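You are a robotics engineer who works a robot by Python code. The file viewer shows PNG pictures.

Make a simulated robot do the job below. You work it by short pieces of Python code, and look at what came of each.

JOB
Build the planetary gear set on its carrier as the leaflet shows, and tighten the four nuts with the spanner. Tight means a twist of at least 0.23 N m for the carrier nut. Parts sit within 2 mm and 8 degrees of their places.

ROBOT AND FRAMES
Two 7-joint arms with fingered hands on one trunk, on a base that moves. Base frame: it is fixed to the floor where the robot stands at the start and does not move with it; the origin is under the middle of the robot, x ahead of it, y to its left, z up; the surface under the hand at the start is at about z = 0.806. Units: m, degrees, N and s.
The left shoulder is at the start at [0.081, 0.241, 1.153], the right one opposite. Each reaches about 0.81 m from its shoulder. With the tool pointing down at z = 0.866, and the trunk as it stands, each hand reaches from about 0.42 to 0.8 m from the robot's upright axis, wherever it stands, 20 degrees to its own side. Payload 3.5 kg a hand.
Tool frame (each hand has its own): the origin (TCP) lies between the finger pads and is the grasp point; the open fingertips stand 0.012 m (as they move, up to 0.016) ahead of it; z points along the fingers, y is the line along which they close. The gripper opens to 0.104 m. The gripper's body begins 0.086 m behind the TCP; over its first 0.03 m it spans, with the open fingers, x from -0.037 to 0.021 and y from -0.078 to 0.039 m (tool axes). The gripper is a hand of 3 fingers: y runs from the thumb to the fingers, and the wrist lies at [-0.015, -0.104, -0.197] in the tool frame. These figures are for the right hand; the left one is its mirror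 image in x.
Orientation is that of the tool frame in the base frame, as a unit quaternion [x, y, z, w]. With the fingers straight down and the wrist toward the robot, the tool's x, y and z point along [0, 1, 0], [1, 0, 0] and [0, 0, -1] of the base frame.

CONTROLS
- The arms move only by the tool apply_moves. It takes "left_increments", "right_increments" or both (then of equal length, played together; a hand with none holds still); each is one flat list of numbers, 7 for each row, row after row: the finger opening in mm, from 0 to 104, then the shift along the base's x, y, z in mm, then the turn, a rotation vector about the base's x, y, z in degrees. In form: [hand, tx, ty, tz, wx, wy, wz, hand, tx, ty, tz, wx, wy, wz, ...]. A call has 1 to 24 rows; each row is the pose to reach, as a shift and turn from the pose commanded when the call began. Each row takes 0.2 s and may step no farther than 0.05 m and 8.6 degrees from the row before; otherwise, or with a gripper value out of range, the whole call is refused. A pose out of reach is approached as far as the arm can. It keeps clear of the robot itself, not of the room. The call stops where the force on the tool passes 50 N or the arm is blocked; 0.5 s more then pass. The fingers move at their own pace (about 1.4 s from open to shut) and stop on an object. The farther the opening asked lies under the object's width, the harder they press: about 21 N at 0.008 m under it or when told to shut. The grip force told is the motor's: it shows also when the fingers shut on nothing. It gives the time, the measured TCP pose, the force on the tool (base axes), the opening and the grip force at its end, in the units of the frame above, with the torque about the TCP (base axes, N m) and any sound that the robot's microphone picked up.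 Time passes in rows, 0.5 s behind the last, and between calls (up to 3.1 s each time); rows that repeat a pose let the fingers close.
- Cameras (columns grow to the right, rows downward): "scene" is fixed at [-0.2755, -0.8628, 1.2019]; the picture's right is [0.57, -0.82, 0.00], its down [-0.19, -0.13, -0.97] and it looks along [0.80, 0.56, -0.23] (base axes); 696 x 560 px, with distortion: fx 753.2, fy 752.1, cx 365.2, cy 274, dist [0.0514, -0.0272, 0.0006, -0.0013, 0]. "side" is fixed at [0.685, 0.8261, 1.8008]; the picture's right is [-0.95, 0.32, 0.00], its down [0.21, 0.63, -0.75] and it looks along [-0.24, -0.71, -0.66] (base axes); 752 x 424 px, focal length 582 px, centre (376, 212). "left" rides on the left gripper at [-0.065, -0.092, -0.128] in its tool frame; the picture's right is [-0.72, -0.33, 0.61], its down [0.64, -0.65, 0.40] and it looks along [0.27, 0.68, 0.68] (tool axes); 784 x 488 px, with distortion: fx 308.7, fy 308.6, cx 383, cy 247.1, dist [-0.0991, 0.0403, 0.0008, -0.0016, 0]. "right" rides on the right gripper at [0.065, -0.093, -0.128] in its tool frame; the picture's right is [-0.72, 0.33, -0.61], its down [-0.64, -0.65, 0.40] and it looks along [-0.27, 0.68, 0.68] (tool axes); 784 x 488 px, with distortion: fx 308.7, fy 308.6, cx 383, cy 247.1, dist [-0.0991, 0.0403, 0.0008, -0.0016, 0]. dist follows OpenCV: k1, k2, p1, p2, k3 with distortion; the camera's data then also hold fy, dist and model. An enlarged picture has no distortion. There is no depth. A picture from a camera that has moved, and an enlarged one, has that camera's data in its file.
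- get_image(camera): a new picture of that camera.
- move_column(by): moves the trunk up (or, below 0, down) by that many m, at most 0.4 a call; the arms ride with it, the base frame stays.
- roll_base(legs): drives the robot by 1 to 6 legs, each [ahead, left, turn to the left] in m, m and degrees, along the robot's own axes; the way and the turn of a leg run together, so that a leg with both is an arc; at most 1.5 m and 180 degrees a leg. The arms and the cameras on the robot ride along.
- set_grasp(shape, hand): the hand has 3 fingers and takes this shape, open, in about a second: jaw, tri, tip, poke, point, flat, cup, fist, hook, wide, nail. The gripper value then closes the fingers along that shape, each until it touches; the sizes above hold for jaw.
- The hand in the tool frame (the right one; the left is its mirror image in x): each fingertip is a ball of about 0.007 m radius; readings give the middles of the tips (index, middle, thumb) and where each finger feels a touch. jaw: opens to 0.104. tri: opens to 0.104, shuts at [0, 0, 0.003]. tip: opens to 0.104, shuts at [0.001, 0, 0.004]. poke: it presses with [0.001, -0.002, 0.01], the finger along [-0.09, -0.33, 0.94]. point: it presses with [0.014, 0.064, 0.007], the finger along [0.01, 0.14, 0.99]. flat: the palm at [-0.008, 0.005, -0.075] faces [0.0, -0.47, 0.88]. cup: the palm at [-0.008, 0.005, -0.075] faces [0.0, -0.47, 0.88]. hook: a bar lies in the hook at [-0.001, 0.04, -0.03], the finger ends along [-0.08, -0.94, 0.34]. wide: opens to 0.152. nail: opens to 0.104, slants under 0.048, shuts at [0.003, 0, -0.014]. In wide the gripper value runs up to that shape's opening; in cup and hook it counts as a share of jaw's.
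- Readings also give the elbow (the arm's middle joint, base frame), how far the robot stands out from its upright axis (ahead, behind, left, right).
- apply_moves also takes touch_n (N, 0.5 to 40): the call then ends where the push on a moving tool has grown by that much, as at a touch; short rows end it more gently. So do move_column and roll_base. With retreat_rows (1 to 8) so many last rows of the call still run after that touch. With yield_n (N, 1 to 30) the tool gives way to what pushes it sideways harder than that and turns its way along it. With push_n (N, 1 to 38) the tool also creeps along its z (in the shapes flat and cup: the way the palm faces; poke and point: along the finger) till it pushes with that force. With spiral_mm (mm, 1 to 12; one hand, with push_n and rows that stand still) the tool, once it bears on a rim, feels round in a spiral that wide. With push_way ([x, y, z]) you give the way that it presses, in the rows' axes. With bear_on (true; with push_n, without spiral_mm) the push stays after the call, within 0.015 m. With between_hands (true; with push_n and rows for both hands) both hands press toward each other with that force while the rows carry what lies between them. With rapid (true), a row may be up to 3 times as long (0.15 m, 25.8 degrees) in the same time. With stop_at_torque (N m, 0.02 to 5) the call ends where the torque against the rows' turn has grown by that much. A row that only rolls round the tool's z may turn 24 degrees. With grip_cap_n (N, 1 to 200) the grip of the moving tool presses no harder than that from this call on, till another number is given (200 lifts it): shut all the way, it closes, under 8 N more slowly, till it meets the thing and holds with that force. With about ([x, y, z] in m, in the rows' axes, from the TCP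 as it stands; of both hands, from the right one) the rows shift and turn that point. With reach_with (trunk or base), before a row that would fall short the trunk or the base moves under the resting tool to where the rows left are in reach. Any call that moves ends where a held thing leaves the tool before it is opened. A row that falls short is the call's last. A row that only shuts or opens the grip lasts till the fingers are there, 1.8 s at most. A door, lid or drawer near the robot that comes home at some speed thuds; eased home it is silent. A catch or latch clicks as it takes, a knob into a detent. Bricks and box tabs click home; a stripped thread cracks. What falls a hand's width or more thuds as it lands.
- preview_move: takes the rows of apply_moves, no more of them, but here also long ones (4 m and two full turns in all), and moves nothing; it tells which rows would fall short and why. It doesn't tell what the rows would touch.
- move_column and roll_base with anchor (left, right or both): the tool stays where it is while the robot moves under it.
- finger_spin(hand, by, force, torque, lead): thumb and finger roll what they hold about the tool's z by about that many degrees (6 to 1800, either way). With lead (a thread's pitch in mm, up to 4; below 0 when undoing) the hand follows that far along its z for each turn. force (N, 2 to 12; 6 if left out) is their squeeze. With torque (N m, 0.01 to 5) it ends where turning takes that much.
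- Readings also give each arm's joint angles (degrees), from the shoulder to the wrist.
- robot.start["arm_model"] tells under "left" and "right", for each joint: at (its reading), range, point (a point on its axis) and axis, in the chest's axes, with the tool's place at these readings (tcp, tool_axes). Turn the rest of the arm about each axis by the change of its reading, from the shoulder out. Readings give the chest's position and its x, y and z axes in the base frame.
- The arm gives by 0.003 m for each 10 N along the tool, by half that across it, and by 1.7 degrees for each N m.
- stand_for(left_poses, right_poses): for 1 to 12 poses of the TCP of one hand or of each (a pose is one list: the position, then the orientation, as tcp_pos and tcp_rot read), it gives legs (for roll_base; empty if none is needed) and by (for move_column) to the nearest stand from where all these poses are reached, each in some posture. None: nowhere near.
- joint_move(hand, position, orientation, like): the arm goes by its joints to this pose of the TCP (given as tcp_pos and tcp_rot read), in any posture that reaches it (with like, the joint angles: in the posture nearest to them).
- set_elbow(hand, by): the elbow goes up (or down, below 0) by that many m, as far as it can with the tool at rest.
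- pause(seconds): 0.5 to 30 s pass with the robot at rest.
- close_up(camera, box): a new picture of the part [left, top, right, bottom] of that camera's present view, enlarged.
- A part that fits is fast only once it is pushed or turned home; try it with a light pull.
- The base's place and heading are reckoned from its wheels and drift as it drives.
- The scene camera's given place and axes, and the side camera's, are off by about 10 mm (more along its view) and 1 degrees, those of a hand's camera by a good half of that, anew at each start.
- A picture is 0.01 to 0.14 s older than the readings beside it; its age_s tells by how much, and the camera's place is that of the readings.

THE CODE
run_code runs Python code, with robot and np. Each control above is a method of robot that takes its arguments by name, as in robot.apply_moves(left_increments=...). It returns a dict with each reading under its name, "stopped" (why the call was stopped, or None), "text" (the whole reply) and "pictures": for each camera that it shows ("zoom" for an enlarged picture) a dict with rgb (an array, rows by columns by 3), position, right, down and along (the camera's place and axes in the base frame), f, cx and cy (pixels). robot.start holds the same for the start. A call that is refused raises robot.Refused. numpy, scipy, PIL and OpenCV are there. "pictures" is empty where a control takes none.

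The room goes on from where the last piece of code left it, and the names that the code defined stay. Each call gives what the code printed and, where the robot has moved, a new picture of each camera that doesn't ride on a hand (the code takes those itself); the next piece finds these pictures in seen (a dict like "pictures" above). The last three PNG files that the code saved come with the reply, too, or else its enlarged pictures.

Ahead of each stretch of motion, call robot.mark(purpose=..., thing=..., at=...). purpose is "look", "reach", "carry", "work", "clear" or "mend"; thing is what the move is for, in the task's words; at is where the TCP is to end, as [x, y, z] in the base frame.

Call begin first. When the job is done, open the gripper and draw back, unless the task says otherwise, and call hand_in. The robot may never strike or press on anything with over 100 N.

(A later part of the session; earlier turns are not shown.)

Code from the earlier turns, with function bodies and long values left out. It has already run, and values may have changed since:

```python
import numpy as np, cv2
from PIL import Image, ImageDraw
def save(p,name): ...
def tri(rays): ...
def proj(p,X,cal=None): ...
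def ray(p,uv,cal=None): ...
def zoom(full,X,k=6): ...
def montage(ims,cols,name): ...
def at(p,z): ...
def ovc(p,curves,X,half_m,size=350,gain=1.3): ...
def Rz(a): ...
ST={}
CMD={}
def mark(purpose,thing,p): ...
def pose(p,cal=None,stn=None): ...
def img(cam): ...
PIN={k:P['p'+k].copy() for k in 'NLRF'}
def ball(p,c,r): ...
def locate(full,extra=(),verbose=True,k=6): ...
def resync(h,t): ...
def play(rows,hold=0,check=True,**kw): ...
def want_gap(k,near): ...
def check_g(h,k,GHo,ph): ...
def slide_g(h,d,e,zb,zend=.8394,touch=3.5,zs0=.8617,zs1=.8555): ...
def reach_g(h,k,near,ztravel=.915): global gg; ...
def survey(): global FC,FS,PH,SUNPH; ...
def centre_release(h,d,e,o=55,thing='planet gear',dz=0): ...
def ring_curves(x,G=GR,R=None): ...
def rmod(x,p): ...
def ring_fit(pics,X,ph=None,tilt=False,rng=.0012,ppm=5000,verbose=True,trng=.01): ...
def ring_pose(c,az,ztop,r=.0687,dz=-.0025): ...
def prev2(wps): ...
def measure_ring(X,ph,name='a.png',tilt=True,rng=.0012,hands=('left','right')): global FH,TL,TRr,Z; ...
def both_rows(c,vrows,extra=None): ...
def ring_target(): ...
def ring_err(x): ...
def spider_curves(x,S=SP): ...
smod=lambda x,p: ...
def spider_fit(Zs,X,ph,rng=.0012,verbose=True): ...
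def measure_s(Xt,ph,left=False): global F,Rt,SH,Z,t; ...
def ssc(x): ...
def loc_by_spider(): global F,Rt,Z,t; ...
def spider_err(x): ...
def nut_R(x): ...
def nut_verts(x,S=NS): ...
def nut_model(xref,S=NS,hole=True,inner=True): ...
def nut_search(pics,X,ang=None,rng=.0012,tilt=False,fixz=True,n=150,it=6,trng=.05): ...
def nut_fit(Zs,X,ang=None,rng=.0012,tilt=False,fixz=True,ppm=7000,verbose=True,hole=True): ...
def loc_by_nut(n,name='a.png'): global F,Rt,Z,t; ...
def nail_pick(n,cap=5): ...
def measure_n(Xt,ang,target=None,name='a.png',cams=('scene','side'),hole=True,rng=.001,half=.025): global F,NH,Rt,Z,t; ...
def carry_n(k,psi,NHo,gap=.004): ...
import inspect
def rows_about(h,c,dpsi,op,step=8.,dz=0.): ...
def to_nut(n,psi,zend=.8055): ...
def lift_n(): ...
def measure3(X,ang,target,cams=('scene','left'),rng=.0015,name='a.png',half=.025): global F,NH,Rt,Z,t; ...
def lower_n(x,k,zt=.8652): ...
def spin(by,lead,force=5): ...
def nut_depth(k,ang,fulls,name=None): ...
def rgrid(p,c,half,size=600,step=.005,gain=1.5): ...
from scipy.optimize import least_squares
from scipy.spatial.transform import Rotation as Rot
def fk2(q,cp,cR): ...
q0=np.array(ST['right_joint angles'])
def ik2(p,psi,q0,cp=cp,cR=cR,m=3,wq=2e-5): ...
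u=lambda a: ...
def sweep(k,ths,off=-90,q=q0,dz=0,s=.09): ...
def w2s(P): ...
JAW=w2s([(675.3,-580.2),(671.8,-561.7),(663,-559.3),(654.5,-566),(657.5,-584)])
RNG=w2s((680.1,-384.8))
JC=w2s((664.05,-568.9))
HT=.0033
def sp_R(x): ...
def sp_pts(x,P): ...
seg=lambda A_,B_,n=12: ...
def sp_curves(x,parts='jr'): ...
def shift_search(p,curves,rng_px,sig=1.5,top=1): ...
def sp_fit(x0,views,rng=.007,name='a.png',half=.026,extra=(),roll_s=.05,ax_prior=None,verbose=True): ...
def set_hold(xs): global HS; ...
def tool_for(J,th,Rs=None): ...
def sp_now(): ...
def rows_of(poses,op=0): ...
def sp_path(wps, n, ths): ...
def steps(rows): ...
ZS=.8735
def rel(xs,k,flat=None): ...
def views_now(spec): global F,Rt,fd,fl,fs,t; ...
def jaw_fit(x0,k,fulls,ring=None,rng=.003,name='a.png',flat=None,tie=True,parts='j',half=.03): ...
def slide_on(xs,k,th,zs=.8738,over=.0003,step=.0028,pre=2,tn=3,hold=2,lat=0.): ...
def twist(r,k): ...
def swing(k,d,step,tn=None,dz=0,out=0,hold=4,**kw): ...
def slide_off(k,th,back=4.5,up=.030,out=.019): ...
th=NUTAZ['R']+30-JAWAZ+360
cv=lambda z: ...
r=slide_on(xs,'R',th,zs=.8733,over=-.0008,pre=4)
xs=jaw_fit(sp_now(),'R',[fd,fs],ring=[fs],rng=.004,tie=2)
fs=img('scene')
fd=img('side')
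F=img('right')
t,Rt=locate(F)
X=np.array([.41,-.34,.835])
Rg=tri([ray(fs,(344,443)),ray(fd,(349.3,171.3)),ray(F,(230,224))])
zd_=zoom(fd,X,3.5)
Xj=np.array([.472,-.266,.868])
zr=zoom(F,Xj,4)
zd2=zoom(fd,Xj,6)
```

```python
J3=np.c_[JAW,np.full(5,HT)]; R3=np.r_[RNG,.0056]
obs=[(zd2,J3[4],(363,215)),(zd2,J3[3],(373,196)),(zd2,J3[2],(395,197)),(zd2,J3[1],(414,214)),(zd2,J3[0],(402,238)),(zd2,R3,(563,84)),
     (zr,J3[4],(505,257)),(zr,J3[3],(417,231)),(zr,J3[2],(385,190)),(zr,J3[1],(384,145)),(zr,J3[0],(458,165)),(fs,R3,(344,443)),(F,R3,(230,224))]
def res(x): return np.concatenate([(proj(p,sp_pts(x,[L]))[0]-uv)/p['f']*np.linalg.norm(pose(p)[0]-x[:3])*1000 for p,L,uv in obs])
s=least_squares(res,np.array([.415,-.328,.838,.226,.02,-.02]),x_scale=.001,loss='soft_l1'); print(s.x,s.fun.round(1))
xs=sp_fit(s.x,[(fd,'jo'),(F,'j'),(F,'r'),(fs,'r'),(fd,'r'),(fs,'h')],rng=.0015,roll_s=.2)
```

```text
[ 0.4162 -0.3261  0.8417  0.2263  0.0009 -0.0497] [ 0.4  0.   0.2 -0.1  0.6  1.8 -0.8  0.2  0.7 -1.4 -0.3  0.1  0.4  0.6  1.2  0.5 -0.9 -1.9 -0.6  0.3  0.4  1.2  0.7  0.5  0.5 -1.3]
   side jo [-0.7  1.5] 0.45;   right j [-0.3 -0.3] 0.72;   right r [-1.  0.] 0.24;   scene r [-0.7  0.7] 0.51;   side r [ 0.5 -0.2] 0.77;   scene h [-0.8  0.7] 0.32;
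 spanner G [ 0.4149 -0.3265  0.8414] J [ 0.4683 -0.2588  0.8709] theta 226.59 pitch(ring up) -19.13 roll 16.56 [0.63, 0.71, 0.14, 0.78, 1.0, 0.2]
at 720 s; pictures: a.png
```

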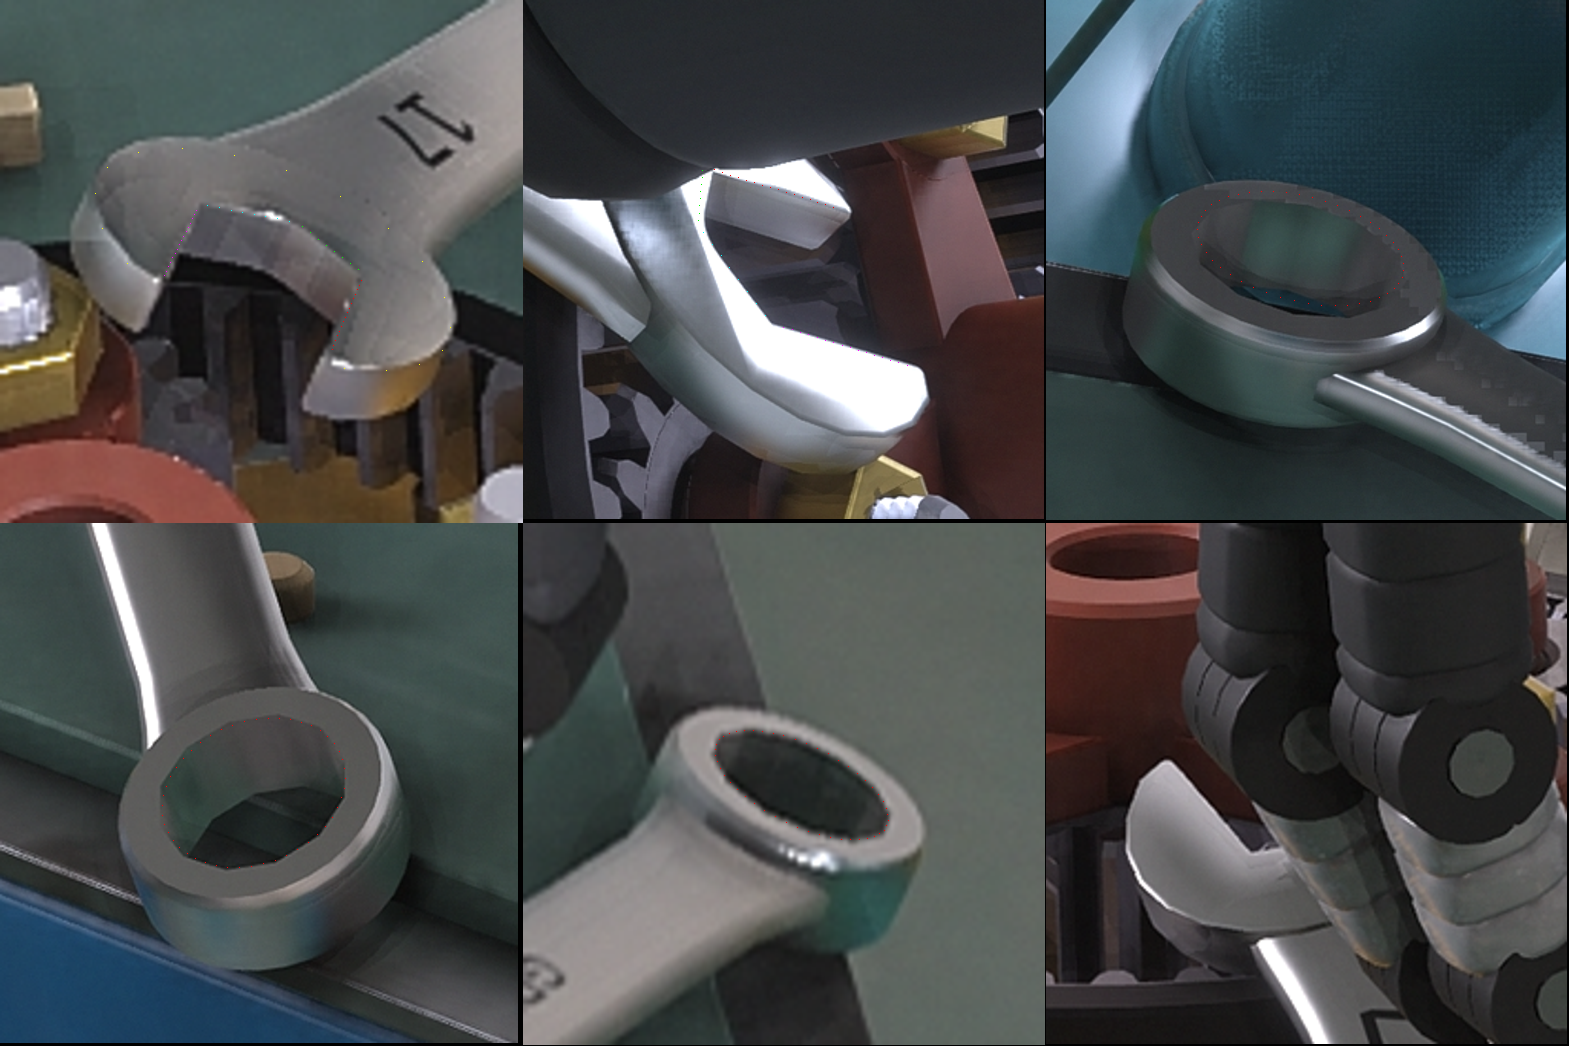

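```python
RN=np.diag([1.,-1,-1])   # spanner axes in the tool frame
HG=np.array([.002,-.0003,.0014])  # G in the tool frame
def grasp_pose(xs,back=0.):
    Rs=sp_R(xs); R=Rs@RN.T; return xs[:3]-R@(HG+[0,0,back]),R
def lerp_poses(keys,ns):
    out=[]; p0,R0=CMD['right']
    for (p1,R1),n in zip(keys,ns):
        rv=Rot.from_matrix(R1@R0.T).as_rotvec()
        for w in np.linspace(0,1,n+1)[1:]: out.append((p0+(p1-p0)*w,Rot.from_rotvec(rv*w).as_matrix()@R0))
        p0,R0=p1,R1
    return out
pe,Re=grasp_pose(xs,.001); pp,_=grasp_pose(xs,.028); print(pe,pp,CMD['right'][0],np.degrees(Rot.from_matrix(Re@CMD['right'][1].T).magnitude()))
poses=lerp_poses([(pp,Re),(pe,Re)],[5,4]); poses+=[poses[-1]]; rows=rows_of(poses,36); print(steps(rows))
pv=robot.preview_move(right_increments=[float(v) for v in rows.ravel()]); print(pv['text']); print(ik2(pe,0,q0)[1] if 0 else '')
```

```text
[ 0.4149 -0.3249  0.8442] [ 0.403  -0.3261  0.8684] [ 0.4264 -0.3333  0.8761] 25.68080658140479
(np.float64(6.8), np.float64(5.1))
every row is in reach
right fingertips at the last pose, as now bent (base frame): [[0.408, -0.327, 0.837], [0.419, -0.316, 0.843], [0.42, -0.328, 0.844]]
at 720 s; pictures: scene, side
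```

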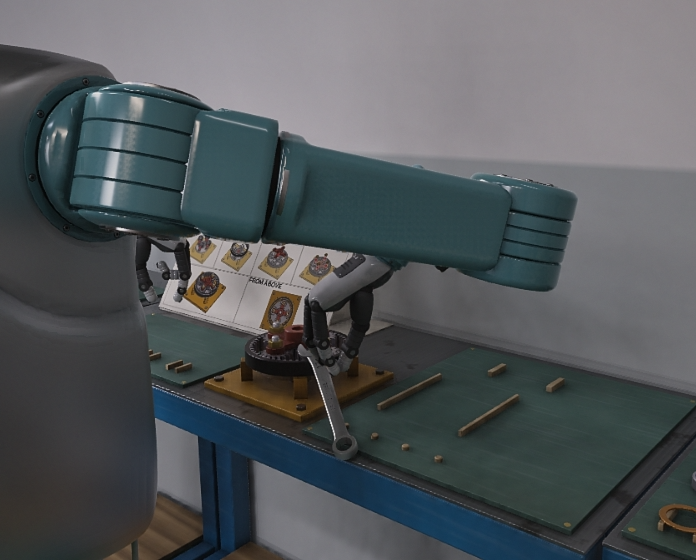

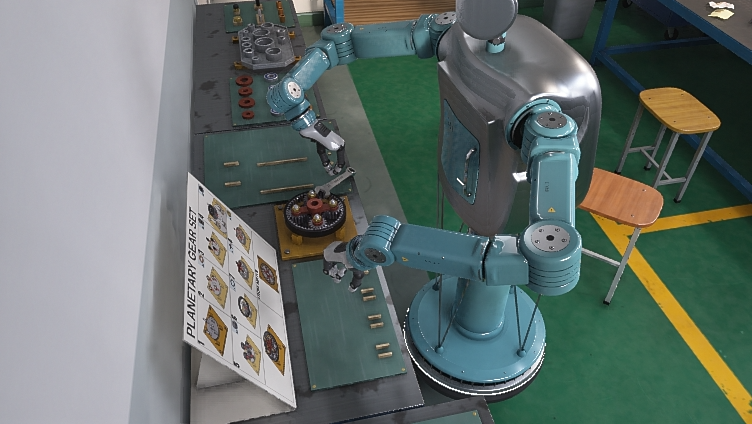

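```python
mark('mend','spanner that slipped',pe)
r=play({'right':rows}); print(r.get('right_touch'),ST['right_joint angles'])
def grip_check(xs,name='b.png'):
    tips=t+F['tips']@Rt.T; Rs=sp_R(xs); print(' tips in spanner frame',((tips-xs[:3])@Rs*1000).round(1).tolist(),'G in tool',(Rt.T@(xs[:3]-t)*1000).round(1),'rot',np.degrees(Rot.from_matrix(RN.T@Rt.T@Rs).as_rotvec()).round(1))
    Gp=xs[:3]; montage([ovc(z,[ball(z,q,.007) for q in tips]+sp_curves(xs,'h'),Gp,.034,size=600) for z in (zoom(F,Gp,3),zoom(fs,Gp),zoom(fd,Gp))],3,name)
V=views_now([('side','jo'),('right','r'),('scene','r'),('side','r'),('scene','j')]); resync('right',t)
xs=sp_fit(xs,V,rng=.002,roll_s=.05); grip_check(xs)
```

```text
t=721.8 right tcp [ 0.4155 -0.3249  0.8456] psi 133.5 err [0.6 0.  1.4] [0.3 0.1 0. ] F [0.1, -0.4, -0.6] T [0.0, 0.02, 0.01] open 0.0333 grip 0.1 | stopped: None
None [77.5, 50.9, -82.7, 120.0, 86.3, -64.2, -77.7]
loc ['dR_nl', 'L', 'R', 'F'] maxres 0.9 stn [-2.5  0.1 -1.9] [ 0.18  0.04 -0.03] tool [ 0.4154 -0.3245  0.844 ] minus cmd [ 0.5  0.4 -0.2] [0.15 0.16 0.09]
   side jo [-1.  2.] 0.47;   right r [0.2 0.5] 0.38;   scene r [ 0.2 -0.2] 0.39;   side r [-0.2  0. ] 0.52;   scene j [ 1.2 -2. ] 0.13;
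 spanner G [ 0.4154 -0.3269  0.8427] J [ 0.469  -0.26    0.8735] theta 226.31 pitch(ring up) -19.90 roll 15.17 [0.45, 0.78, 0.67, 0.73, 0.17]
 tips in spanner frame [[7.0, -26.5, -3.4], [-10.7, -26.3, -3.8], [-2.6, 24.1, -0.7]] G in tool [ 2.1 -1.3  1.1] rot [-1.1  0.7 -0.6]
at 722 s; pictures: scene, side, a.png, b.png
```

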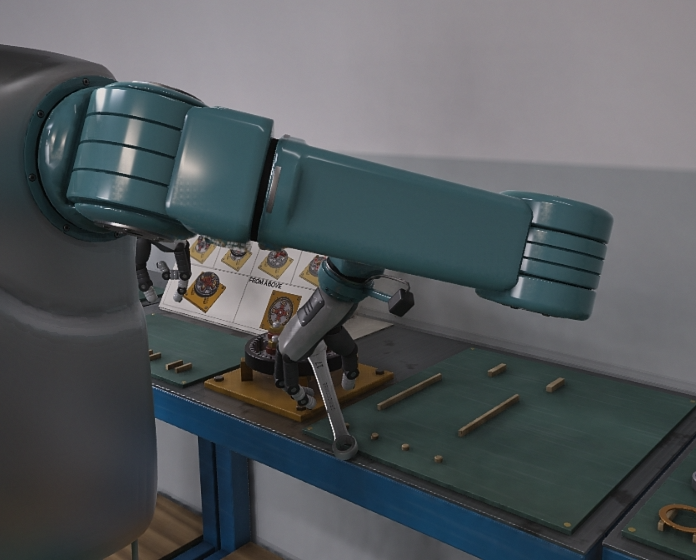

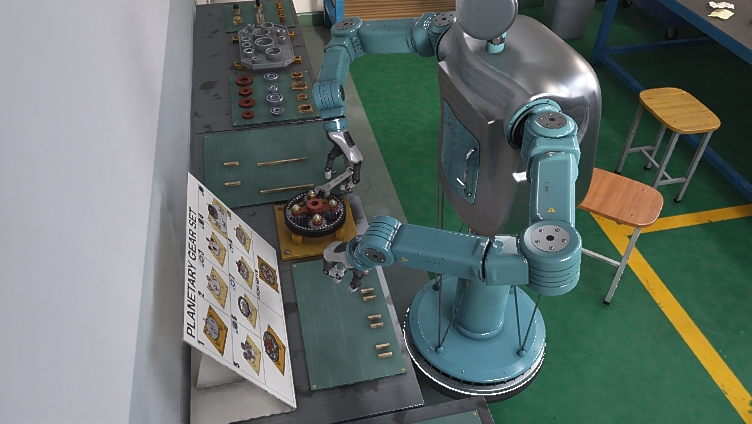

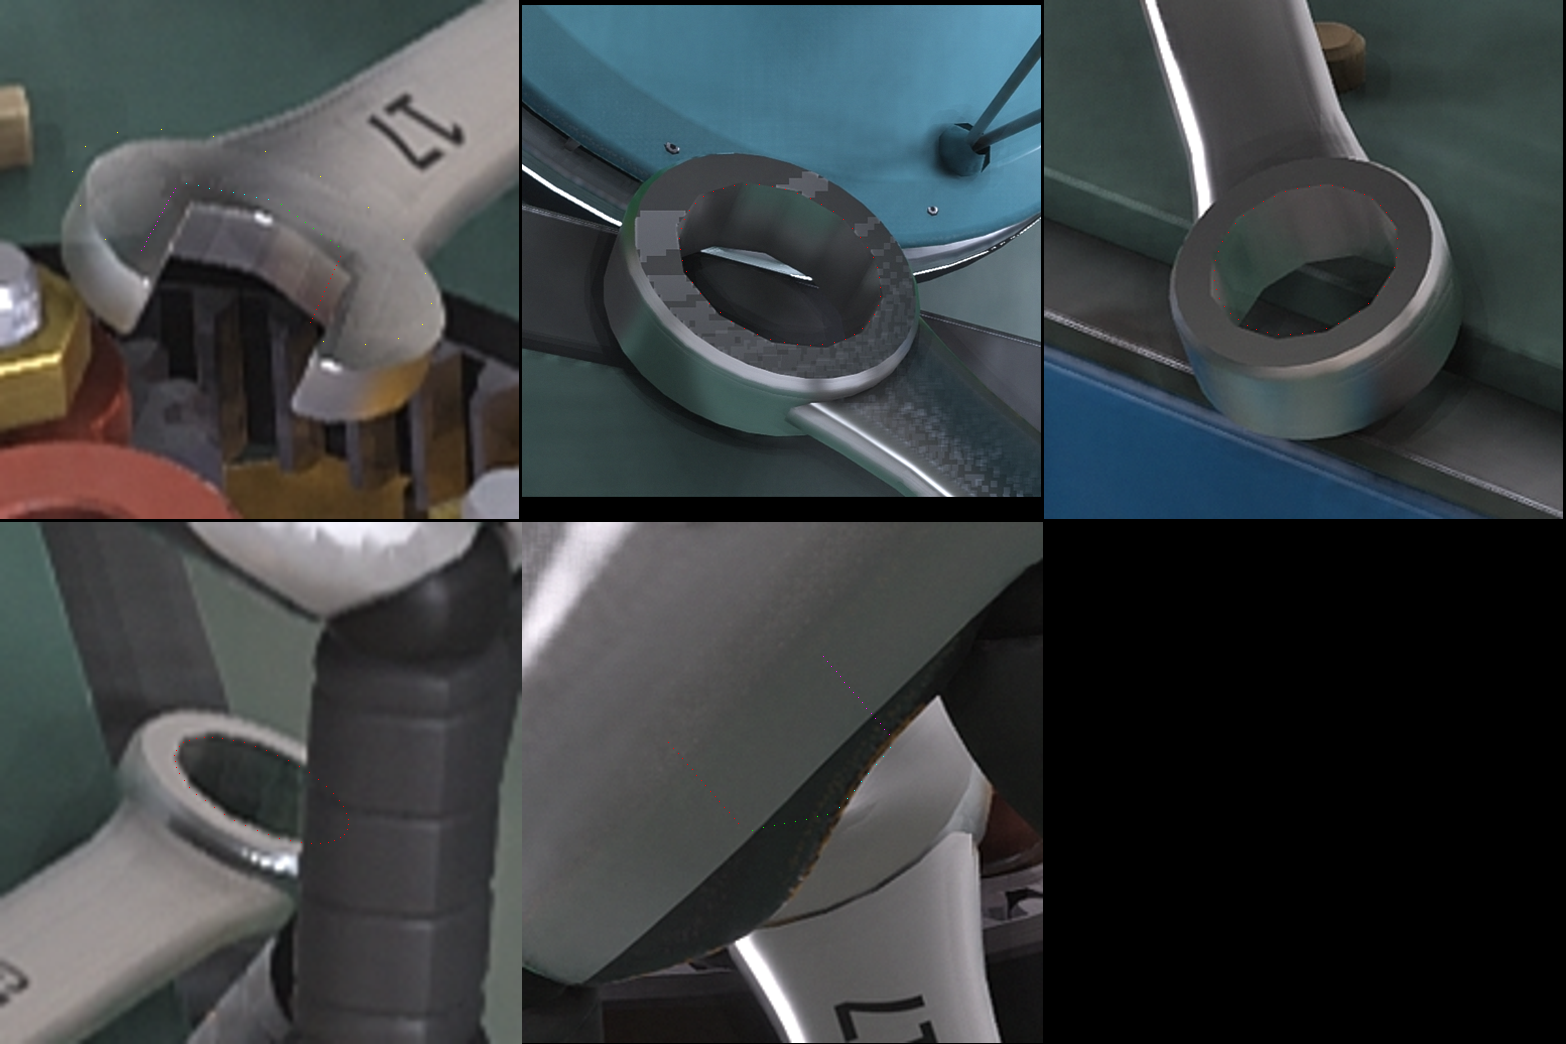

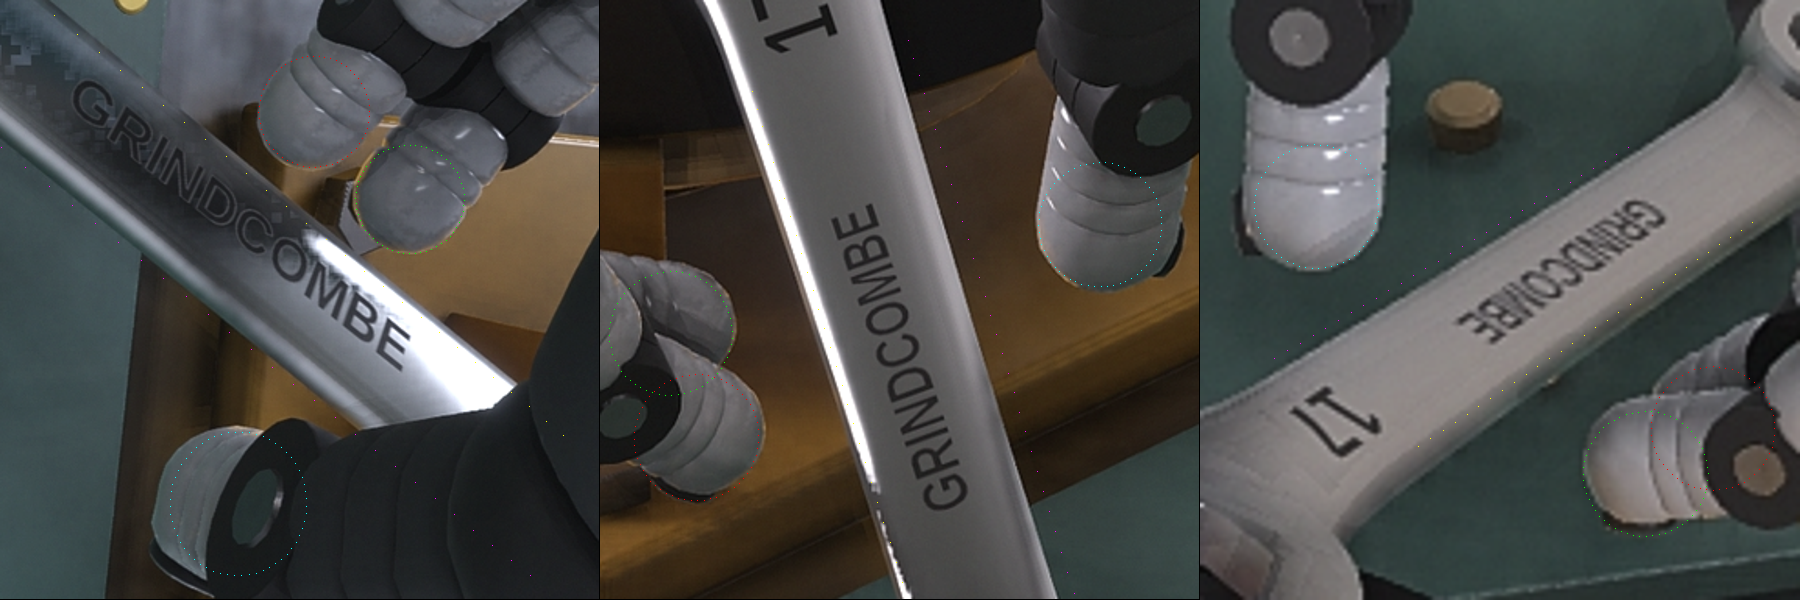

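```python
x0=s.x.copy(); x0[:3]=[.4149,-.3265,.8414]
xs=sp_fit(x0,[(fd,'j'),(F,'r'),(fs,'r'),(fd,'r')],rng=.0015,roll_s=.02); grip_check(xs)
```

```text
side j [-1.   1.5] 0.42;   right r [0.2 0.3] 0.36;   scene r [ 0.  -0.2] 0.39;   side r [-0.2  0. ] 0.5;
 spanner G [ 0.4166 -0.3265  0.8383] J [ 0.4713 -0.2587  0.8649] theta 226.03 pitch(ring up) -17.39 roll 18.38 [1.0, 0.59, 0.65, 0.51]
 tips in spanner frame [[6.2, -25.8, 2.4], [-11.5, -25.4, 2.8], [-2.7, 24.9, 2.5]] G in tool [ 2.6 -0.6  5.6] rot [ 2.2 -1.9  0.1]
at 722 s; pictures: a.png, b.png
```

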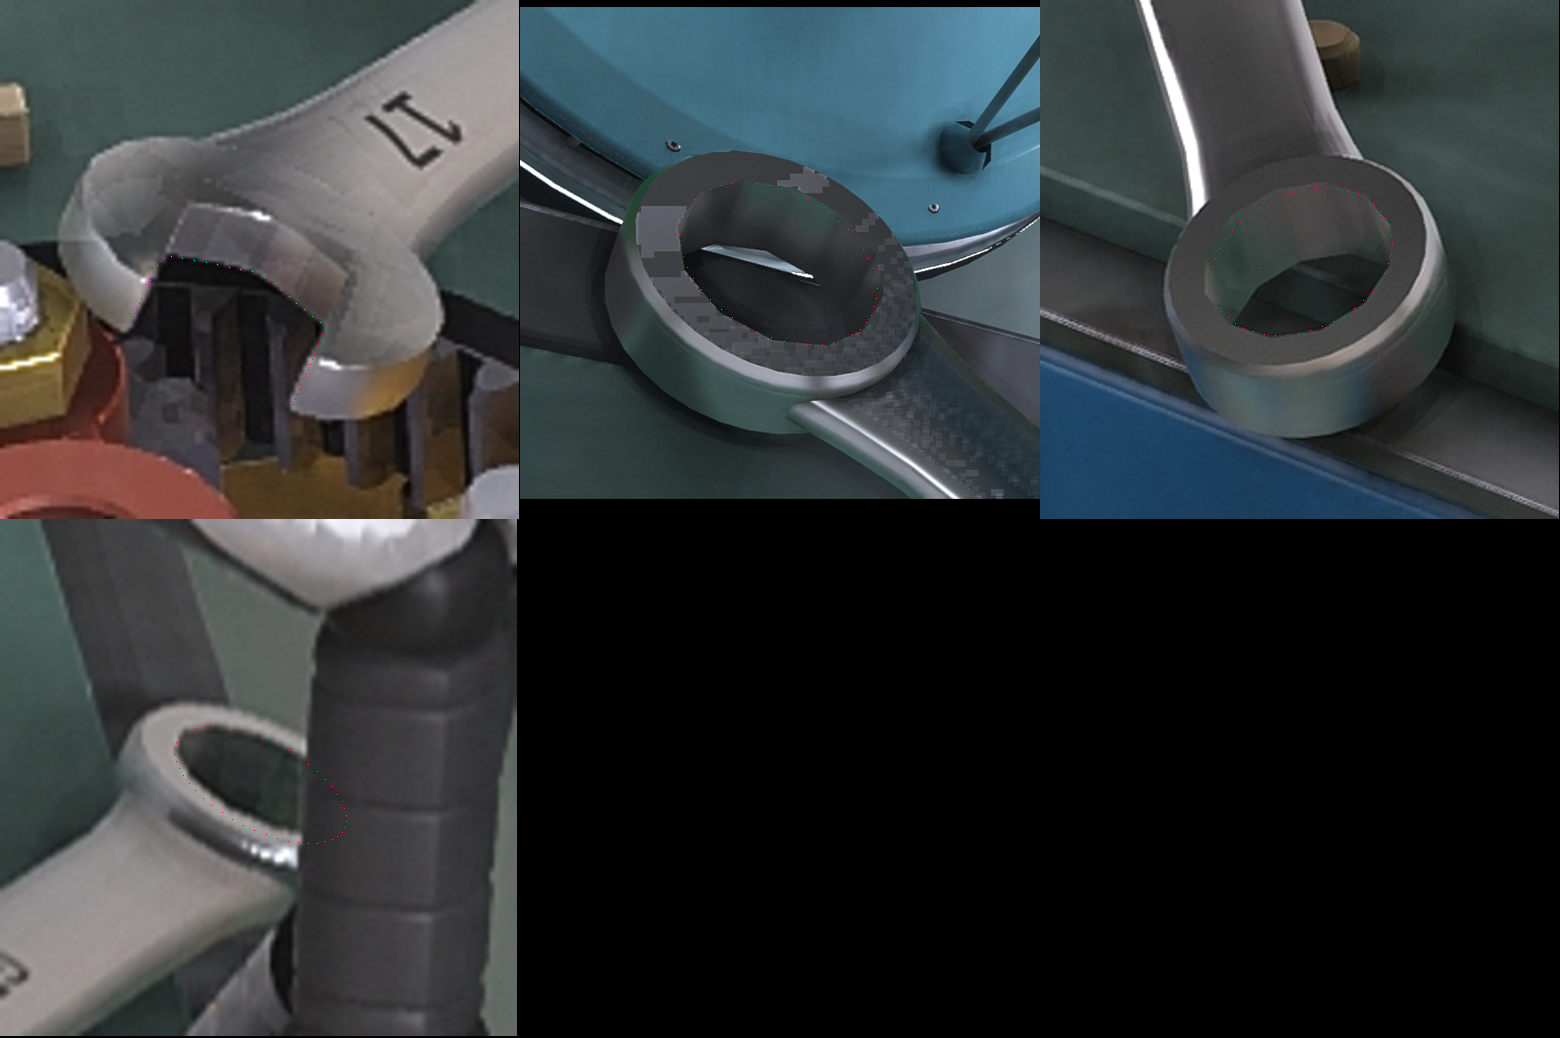

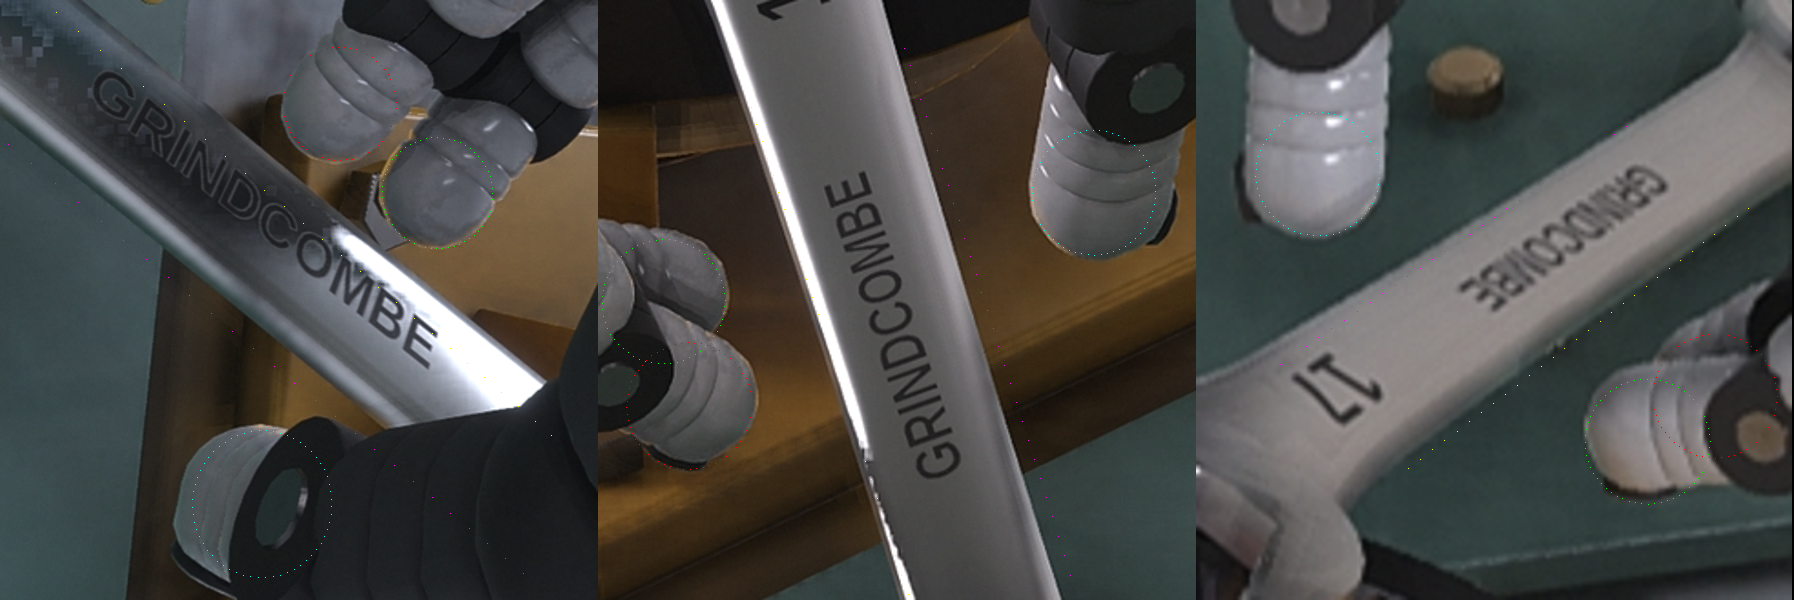

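```python
xs=x0.copy(); xs[3]=.22659
# roll/pitch from the first good fit
Rs=Rz(226.59)@Rot.from_euler('YX',[19.13,17.55],degrees=True).as_matrix(); rv=Rot.from_matrix(Rs@Rz(-226.59)).as_rotvec(); print(np.degrees(Rs[2]),np.degrees(sp_R(s.x)[2]),sp_R(s.x)[:,0],Rs[:,0])
xs=s.x.copy(); xs[:3]=[.4149,-.3265,.8414]
def face(z,xs,dz=0.,hx=.032,hy=.013,ppm=10000):
    a=np.arange(-hx,hx,1/ppm)+.008; b=np.arange(-hy,hy,1/ppm); A_,B_=np.meshgrid(a,b)
    P=sp_pts(xs,np.c_[A_.ravel(),B_.ravel(),np.full(A_.size,.0028+dz)]); uv=proj(z,P).astype(np.float32).reshape(*A_.shape,2)
    return cv2.remap(z['rgb'],uv[...,0],uv[...,1],cv2.INTER_CUBIC)
ZG=[zoom(F,xs[:3],3),zoom(fs,xs[:3]),zoom(fd,xs[:3])]
def hp(im): g=im.astype(np.float32).mean(2); g=np.log(g+10); return cv2.GaussianBlur(g,(0,0),2)-cv2.GaussianBlur(g,(0,0),8)
for dz in (-.003,-.002,-.001,0,.001,.002):
    I=[hp(face(z,xs,dz)) for z in ZG]; out=[]
    for i,j in ((0,1),(0,2),(1,2)):
        m=cv2.matchTemplate(I[j],I[i][85:175,70:570],cv2.TM_CCOEFF_NORMED); k=np.unravel_index(m.argmax(),m.shape); out.append(((k[1]-70)/10,(k[0]-85)/10,round(float(m.max()),2)))
    print(dz,np.round(out,2).tolist())
montage([Image.fromarray(face(z,xs)) for z in ZG],1,'a.png')
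```

```text
[-18.7766  16.3228  51.6122] [-19.198   19.4147  50.3718] [-0.6053 -0.722  -0.3351] [-0.6493 -0.6863 -0.3277]
-0.003 [[-2.0, 2.3, 0.55], [3.1, 4.3, 0.21], [4.9, 1.9, 0.4]]
-0.002 [[-1.5, 1.6, 0.63], [5.8, 3.0, 0.44], [7.0, 1.4, 0.63]]
-0.001 [[-1.0, 0.8, 0.69], [3.4, 1.8, 0.51], [4.4, 0.9, 0.69]]
0 [[-0.5, 0.0, 0.69], [0.9, 0.4, 0.5], [1.4, 0.4, 0.69]]
0.001 [[0.0, -0.8, 0.65], [-1.6, -0.9, 0.5], [-1.5, -0.1, 0.68]]
0.002 [[0.4, -1.6, 0.57], [-4.1, -2.2, 0.48], [-4.5, -0.7, 0.68]]
at 722 s; pictures: a.png
```

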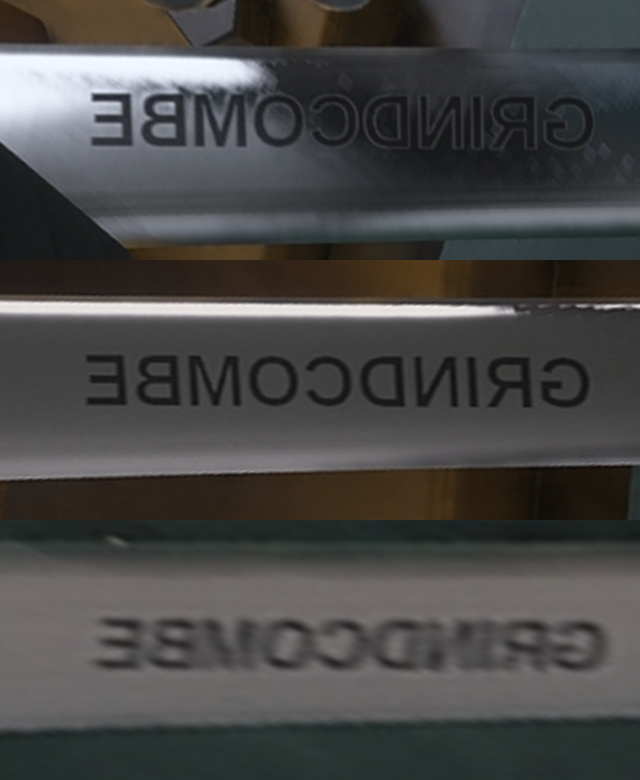

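```python
Rs=sp_R(xs); xs[:3]+=Rs[:,2]*.00035; grip_check(xs)
print(np.degrees(Rot.from_matrix(Rt@CMD['right'][1].T).as_rotvec()), F['tips'])
```

```text
tips in spanner frame [[6.1, -25.7, -0.8], [-11.6, -25.2, -1.1], [-2.6, 25.0, -2.0]] G in tool [ 2.6 -0.3  1.7] rot [3.3 0.2 0.3]
[0.1486 0.1594 0.0879] [[ 0.0088  0.0253  0.004 ]
 [-0.0089  0.0249  0.0042]
 [-0.0002 -0.0254  0.0022]]
at 722 s; pictures: b.png
```

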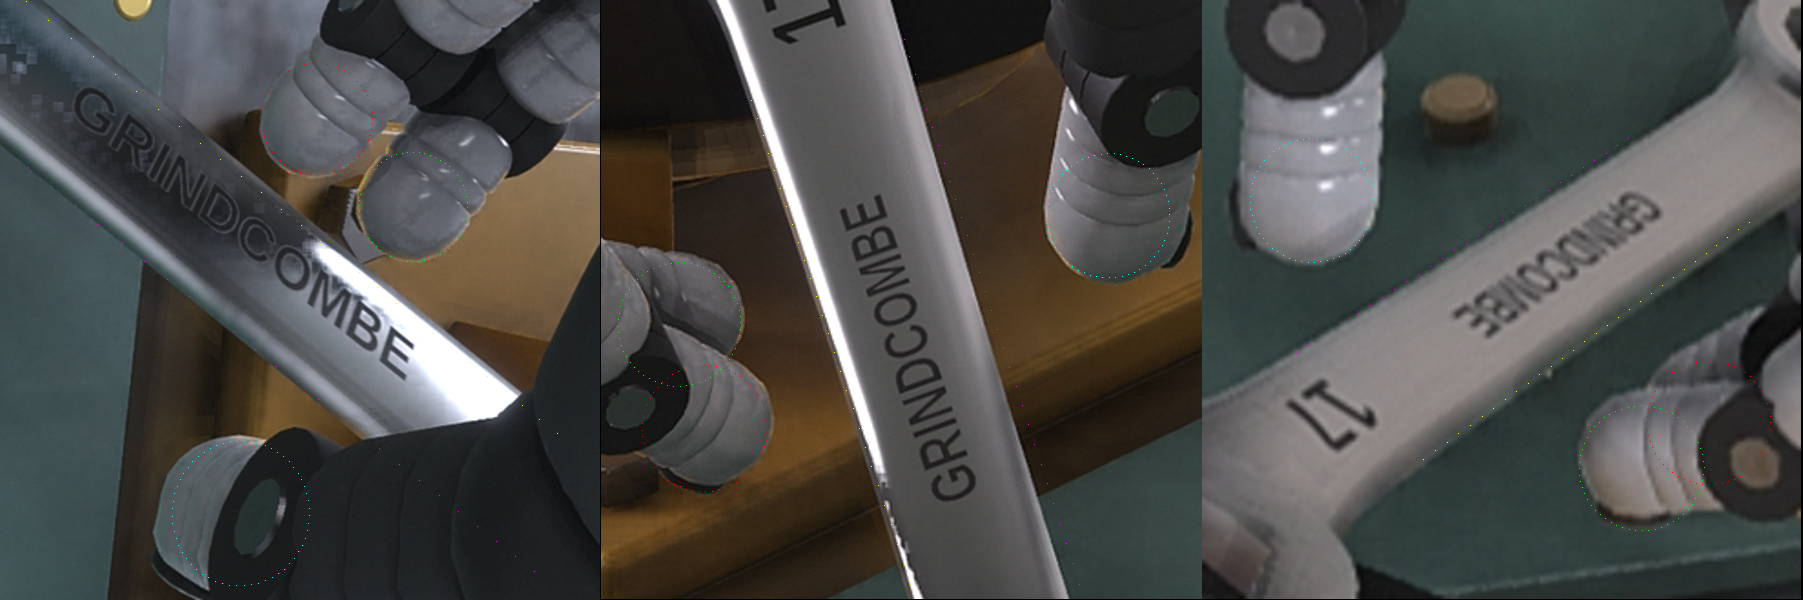

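```python
GOP=11.5
def rows_of(poses,op=None):
    op=GOP if op is None else op; p0,R0=CMD['right']; return np.array([[op,*((p-p0)*1000),*np.degrees(Rot.from_matrix(R@R0.T).as_rotvec())] for p,R in poses])
p0,R0=CMD['right']; p1=p0+R0@[0,.0003,.0007]
rows=rows_of([(p1,R0)]*7); rows[:,0]=[30,24,19.5,15.5,GOP,GOP,GOP]
r=play({'right':rows},grip_cap_n=20); print(ST['right_fingertips'],r.get('right_touch'),r.get('right_mean force'))
V=views_now([('side','j'),('scene','r')]); resync('right',t); grip_check(xs)
```

```text
t=724.9 right tcp [ 0.4157 -0.3255  0.8432] psi 133.4 err [ 0.2 -1.2 -0.1] [ 0.3  0.1 -0.1] F [-1.1, 0.0, -0.1] T [0.01, -0.04, -0.03] open 0.012 grip 6.3 | stopped: None
[[0.0078, 0.0119, 0.0043], [-0.0084, 0.0115, 0.003], [0.0009, -0.0098, 0.0019]] [[0.0097, 0.0101, 0.004], [-0.0093, 0.0091, 0.0029], [0.0007, -0.0072, 0.0033]] [-0.09, 0.15, -0.02]
loc ['dR_nl', 'N', 'L', 'R', 'F'] maxres 1.6 stn [-1.5 -0.1 -2. ] [0.12 0.13 0.02] tool [ 0.4148 -0.3243  0.8433] minus cmd [-0.7 -0.   0. ] [0.17 0.23 0.07]
 tips in spanner frame [[5.6, -13.1, -2.2], [-10.6, -12.6, -1.0], [-1.2, 8.7, -1.1]] G in tool [ 2.1 -1.   1.3] rot [3.4 0.2 0.3]
at 725 s; pictures: scene, side, b.png
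```

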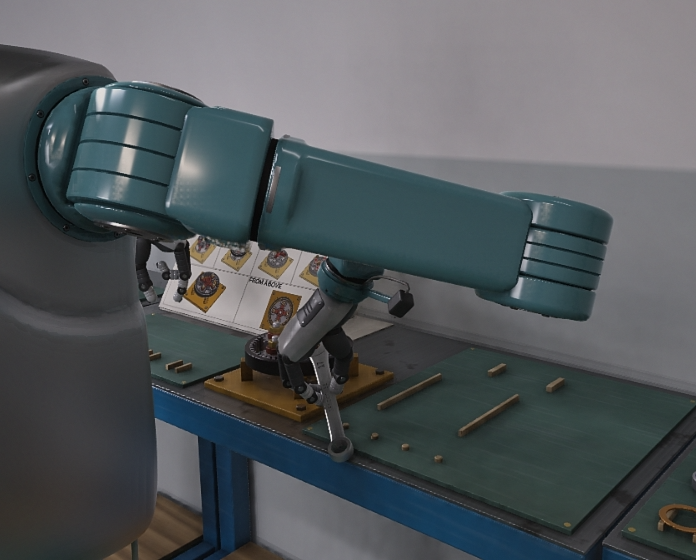

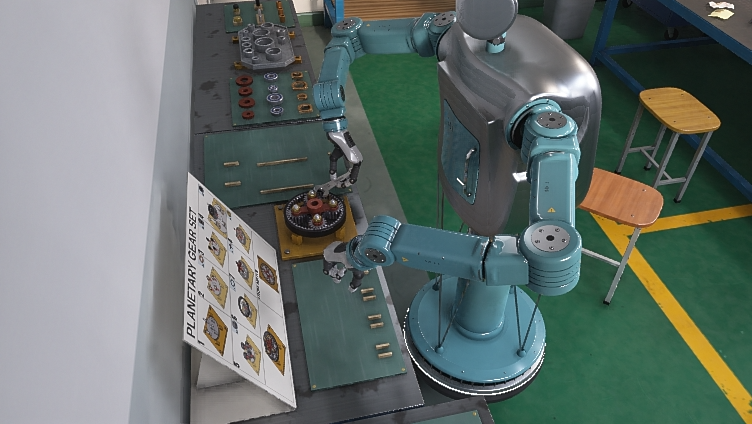

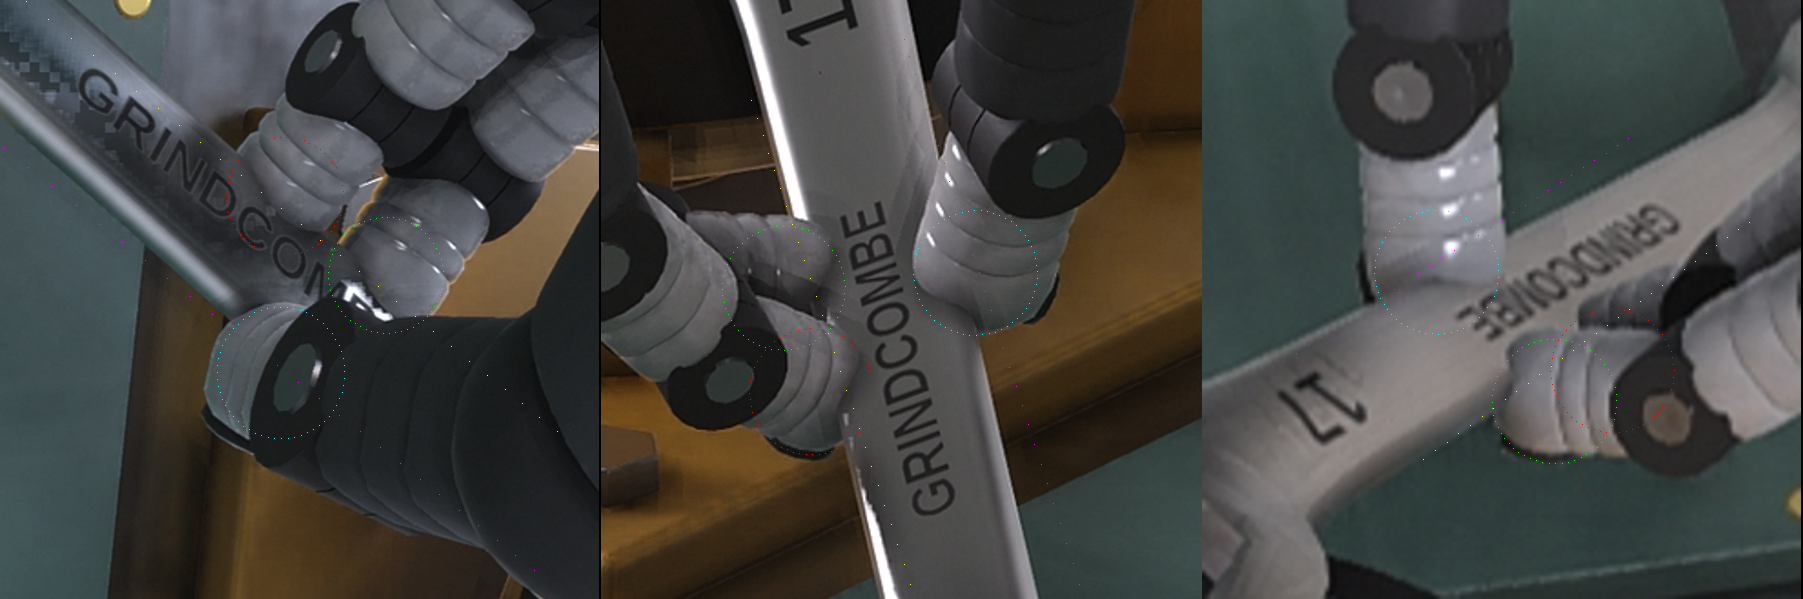

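```python
Xr=sp_pts(xs,[R3])[0]; Xj=sp_pts(xs,[np.r_[JC,HT]])[0]
zz=[zoom(F,Xr,4),zoom(fs,Xr),zoom(fd,Xr),zoom(fd,Xj),zoom(fs,Xj),zoom(F,Xj,3)]
montage([ovc(z,sp_curves(xs,'jr'),X_,.028,size=600,gain=1.5) for z,X_ in zip(zz,[Xr]*3+[Xj]*3)],3,'a.png'); save(F,'b.png'); print(r['text'][r['text'].find('right_tcp_pos'):][:700])
```

```text
right_tcp_pos: [0.4157, -0.3255, 0.8432]
right_tcp_rot: [-0.384, 0.895, -0.066, 0.216]
right_wrist_force: [-1.1, 0.0, -0.1]
right_mean force: [-0.09, 0.15, -0.02]
right_ft_torque: [0.01, -0.04, -0.03]
right_opening: 0.012
right_finger_force: 6.3
right_shape: tri
right_fingertips: [[0.0078, 0.0119, 0.0043], [-0.0084, 0.0115, 0.003], [0.0009, -0.0098, 0.0019]]
right_touch: [[0.0097, 0.0101, 0.004], [-0.0093, 0.0091, 0.0029], [0.0007, -0.0072, 0.0033]]
right_joint angles: [77.4, 50.9, -82.8, 120.0, 86.1, -64.2, -77.6]
right_elbow: [0.279, -0.6427, 1.0723]
right joints allow a turn about the tool's z of: [210.0, -190.0]
trunk travel left (down, up): [-0.249, 0.505]
robot x, y, heading: [0.002, -
at 725 s; pictures: a.png, b.png
```

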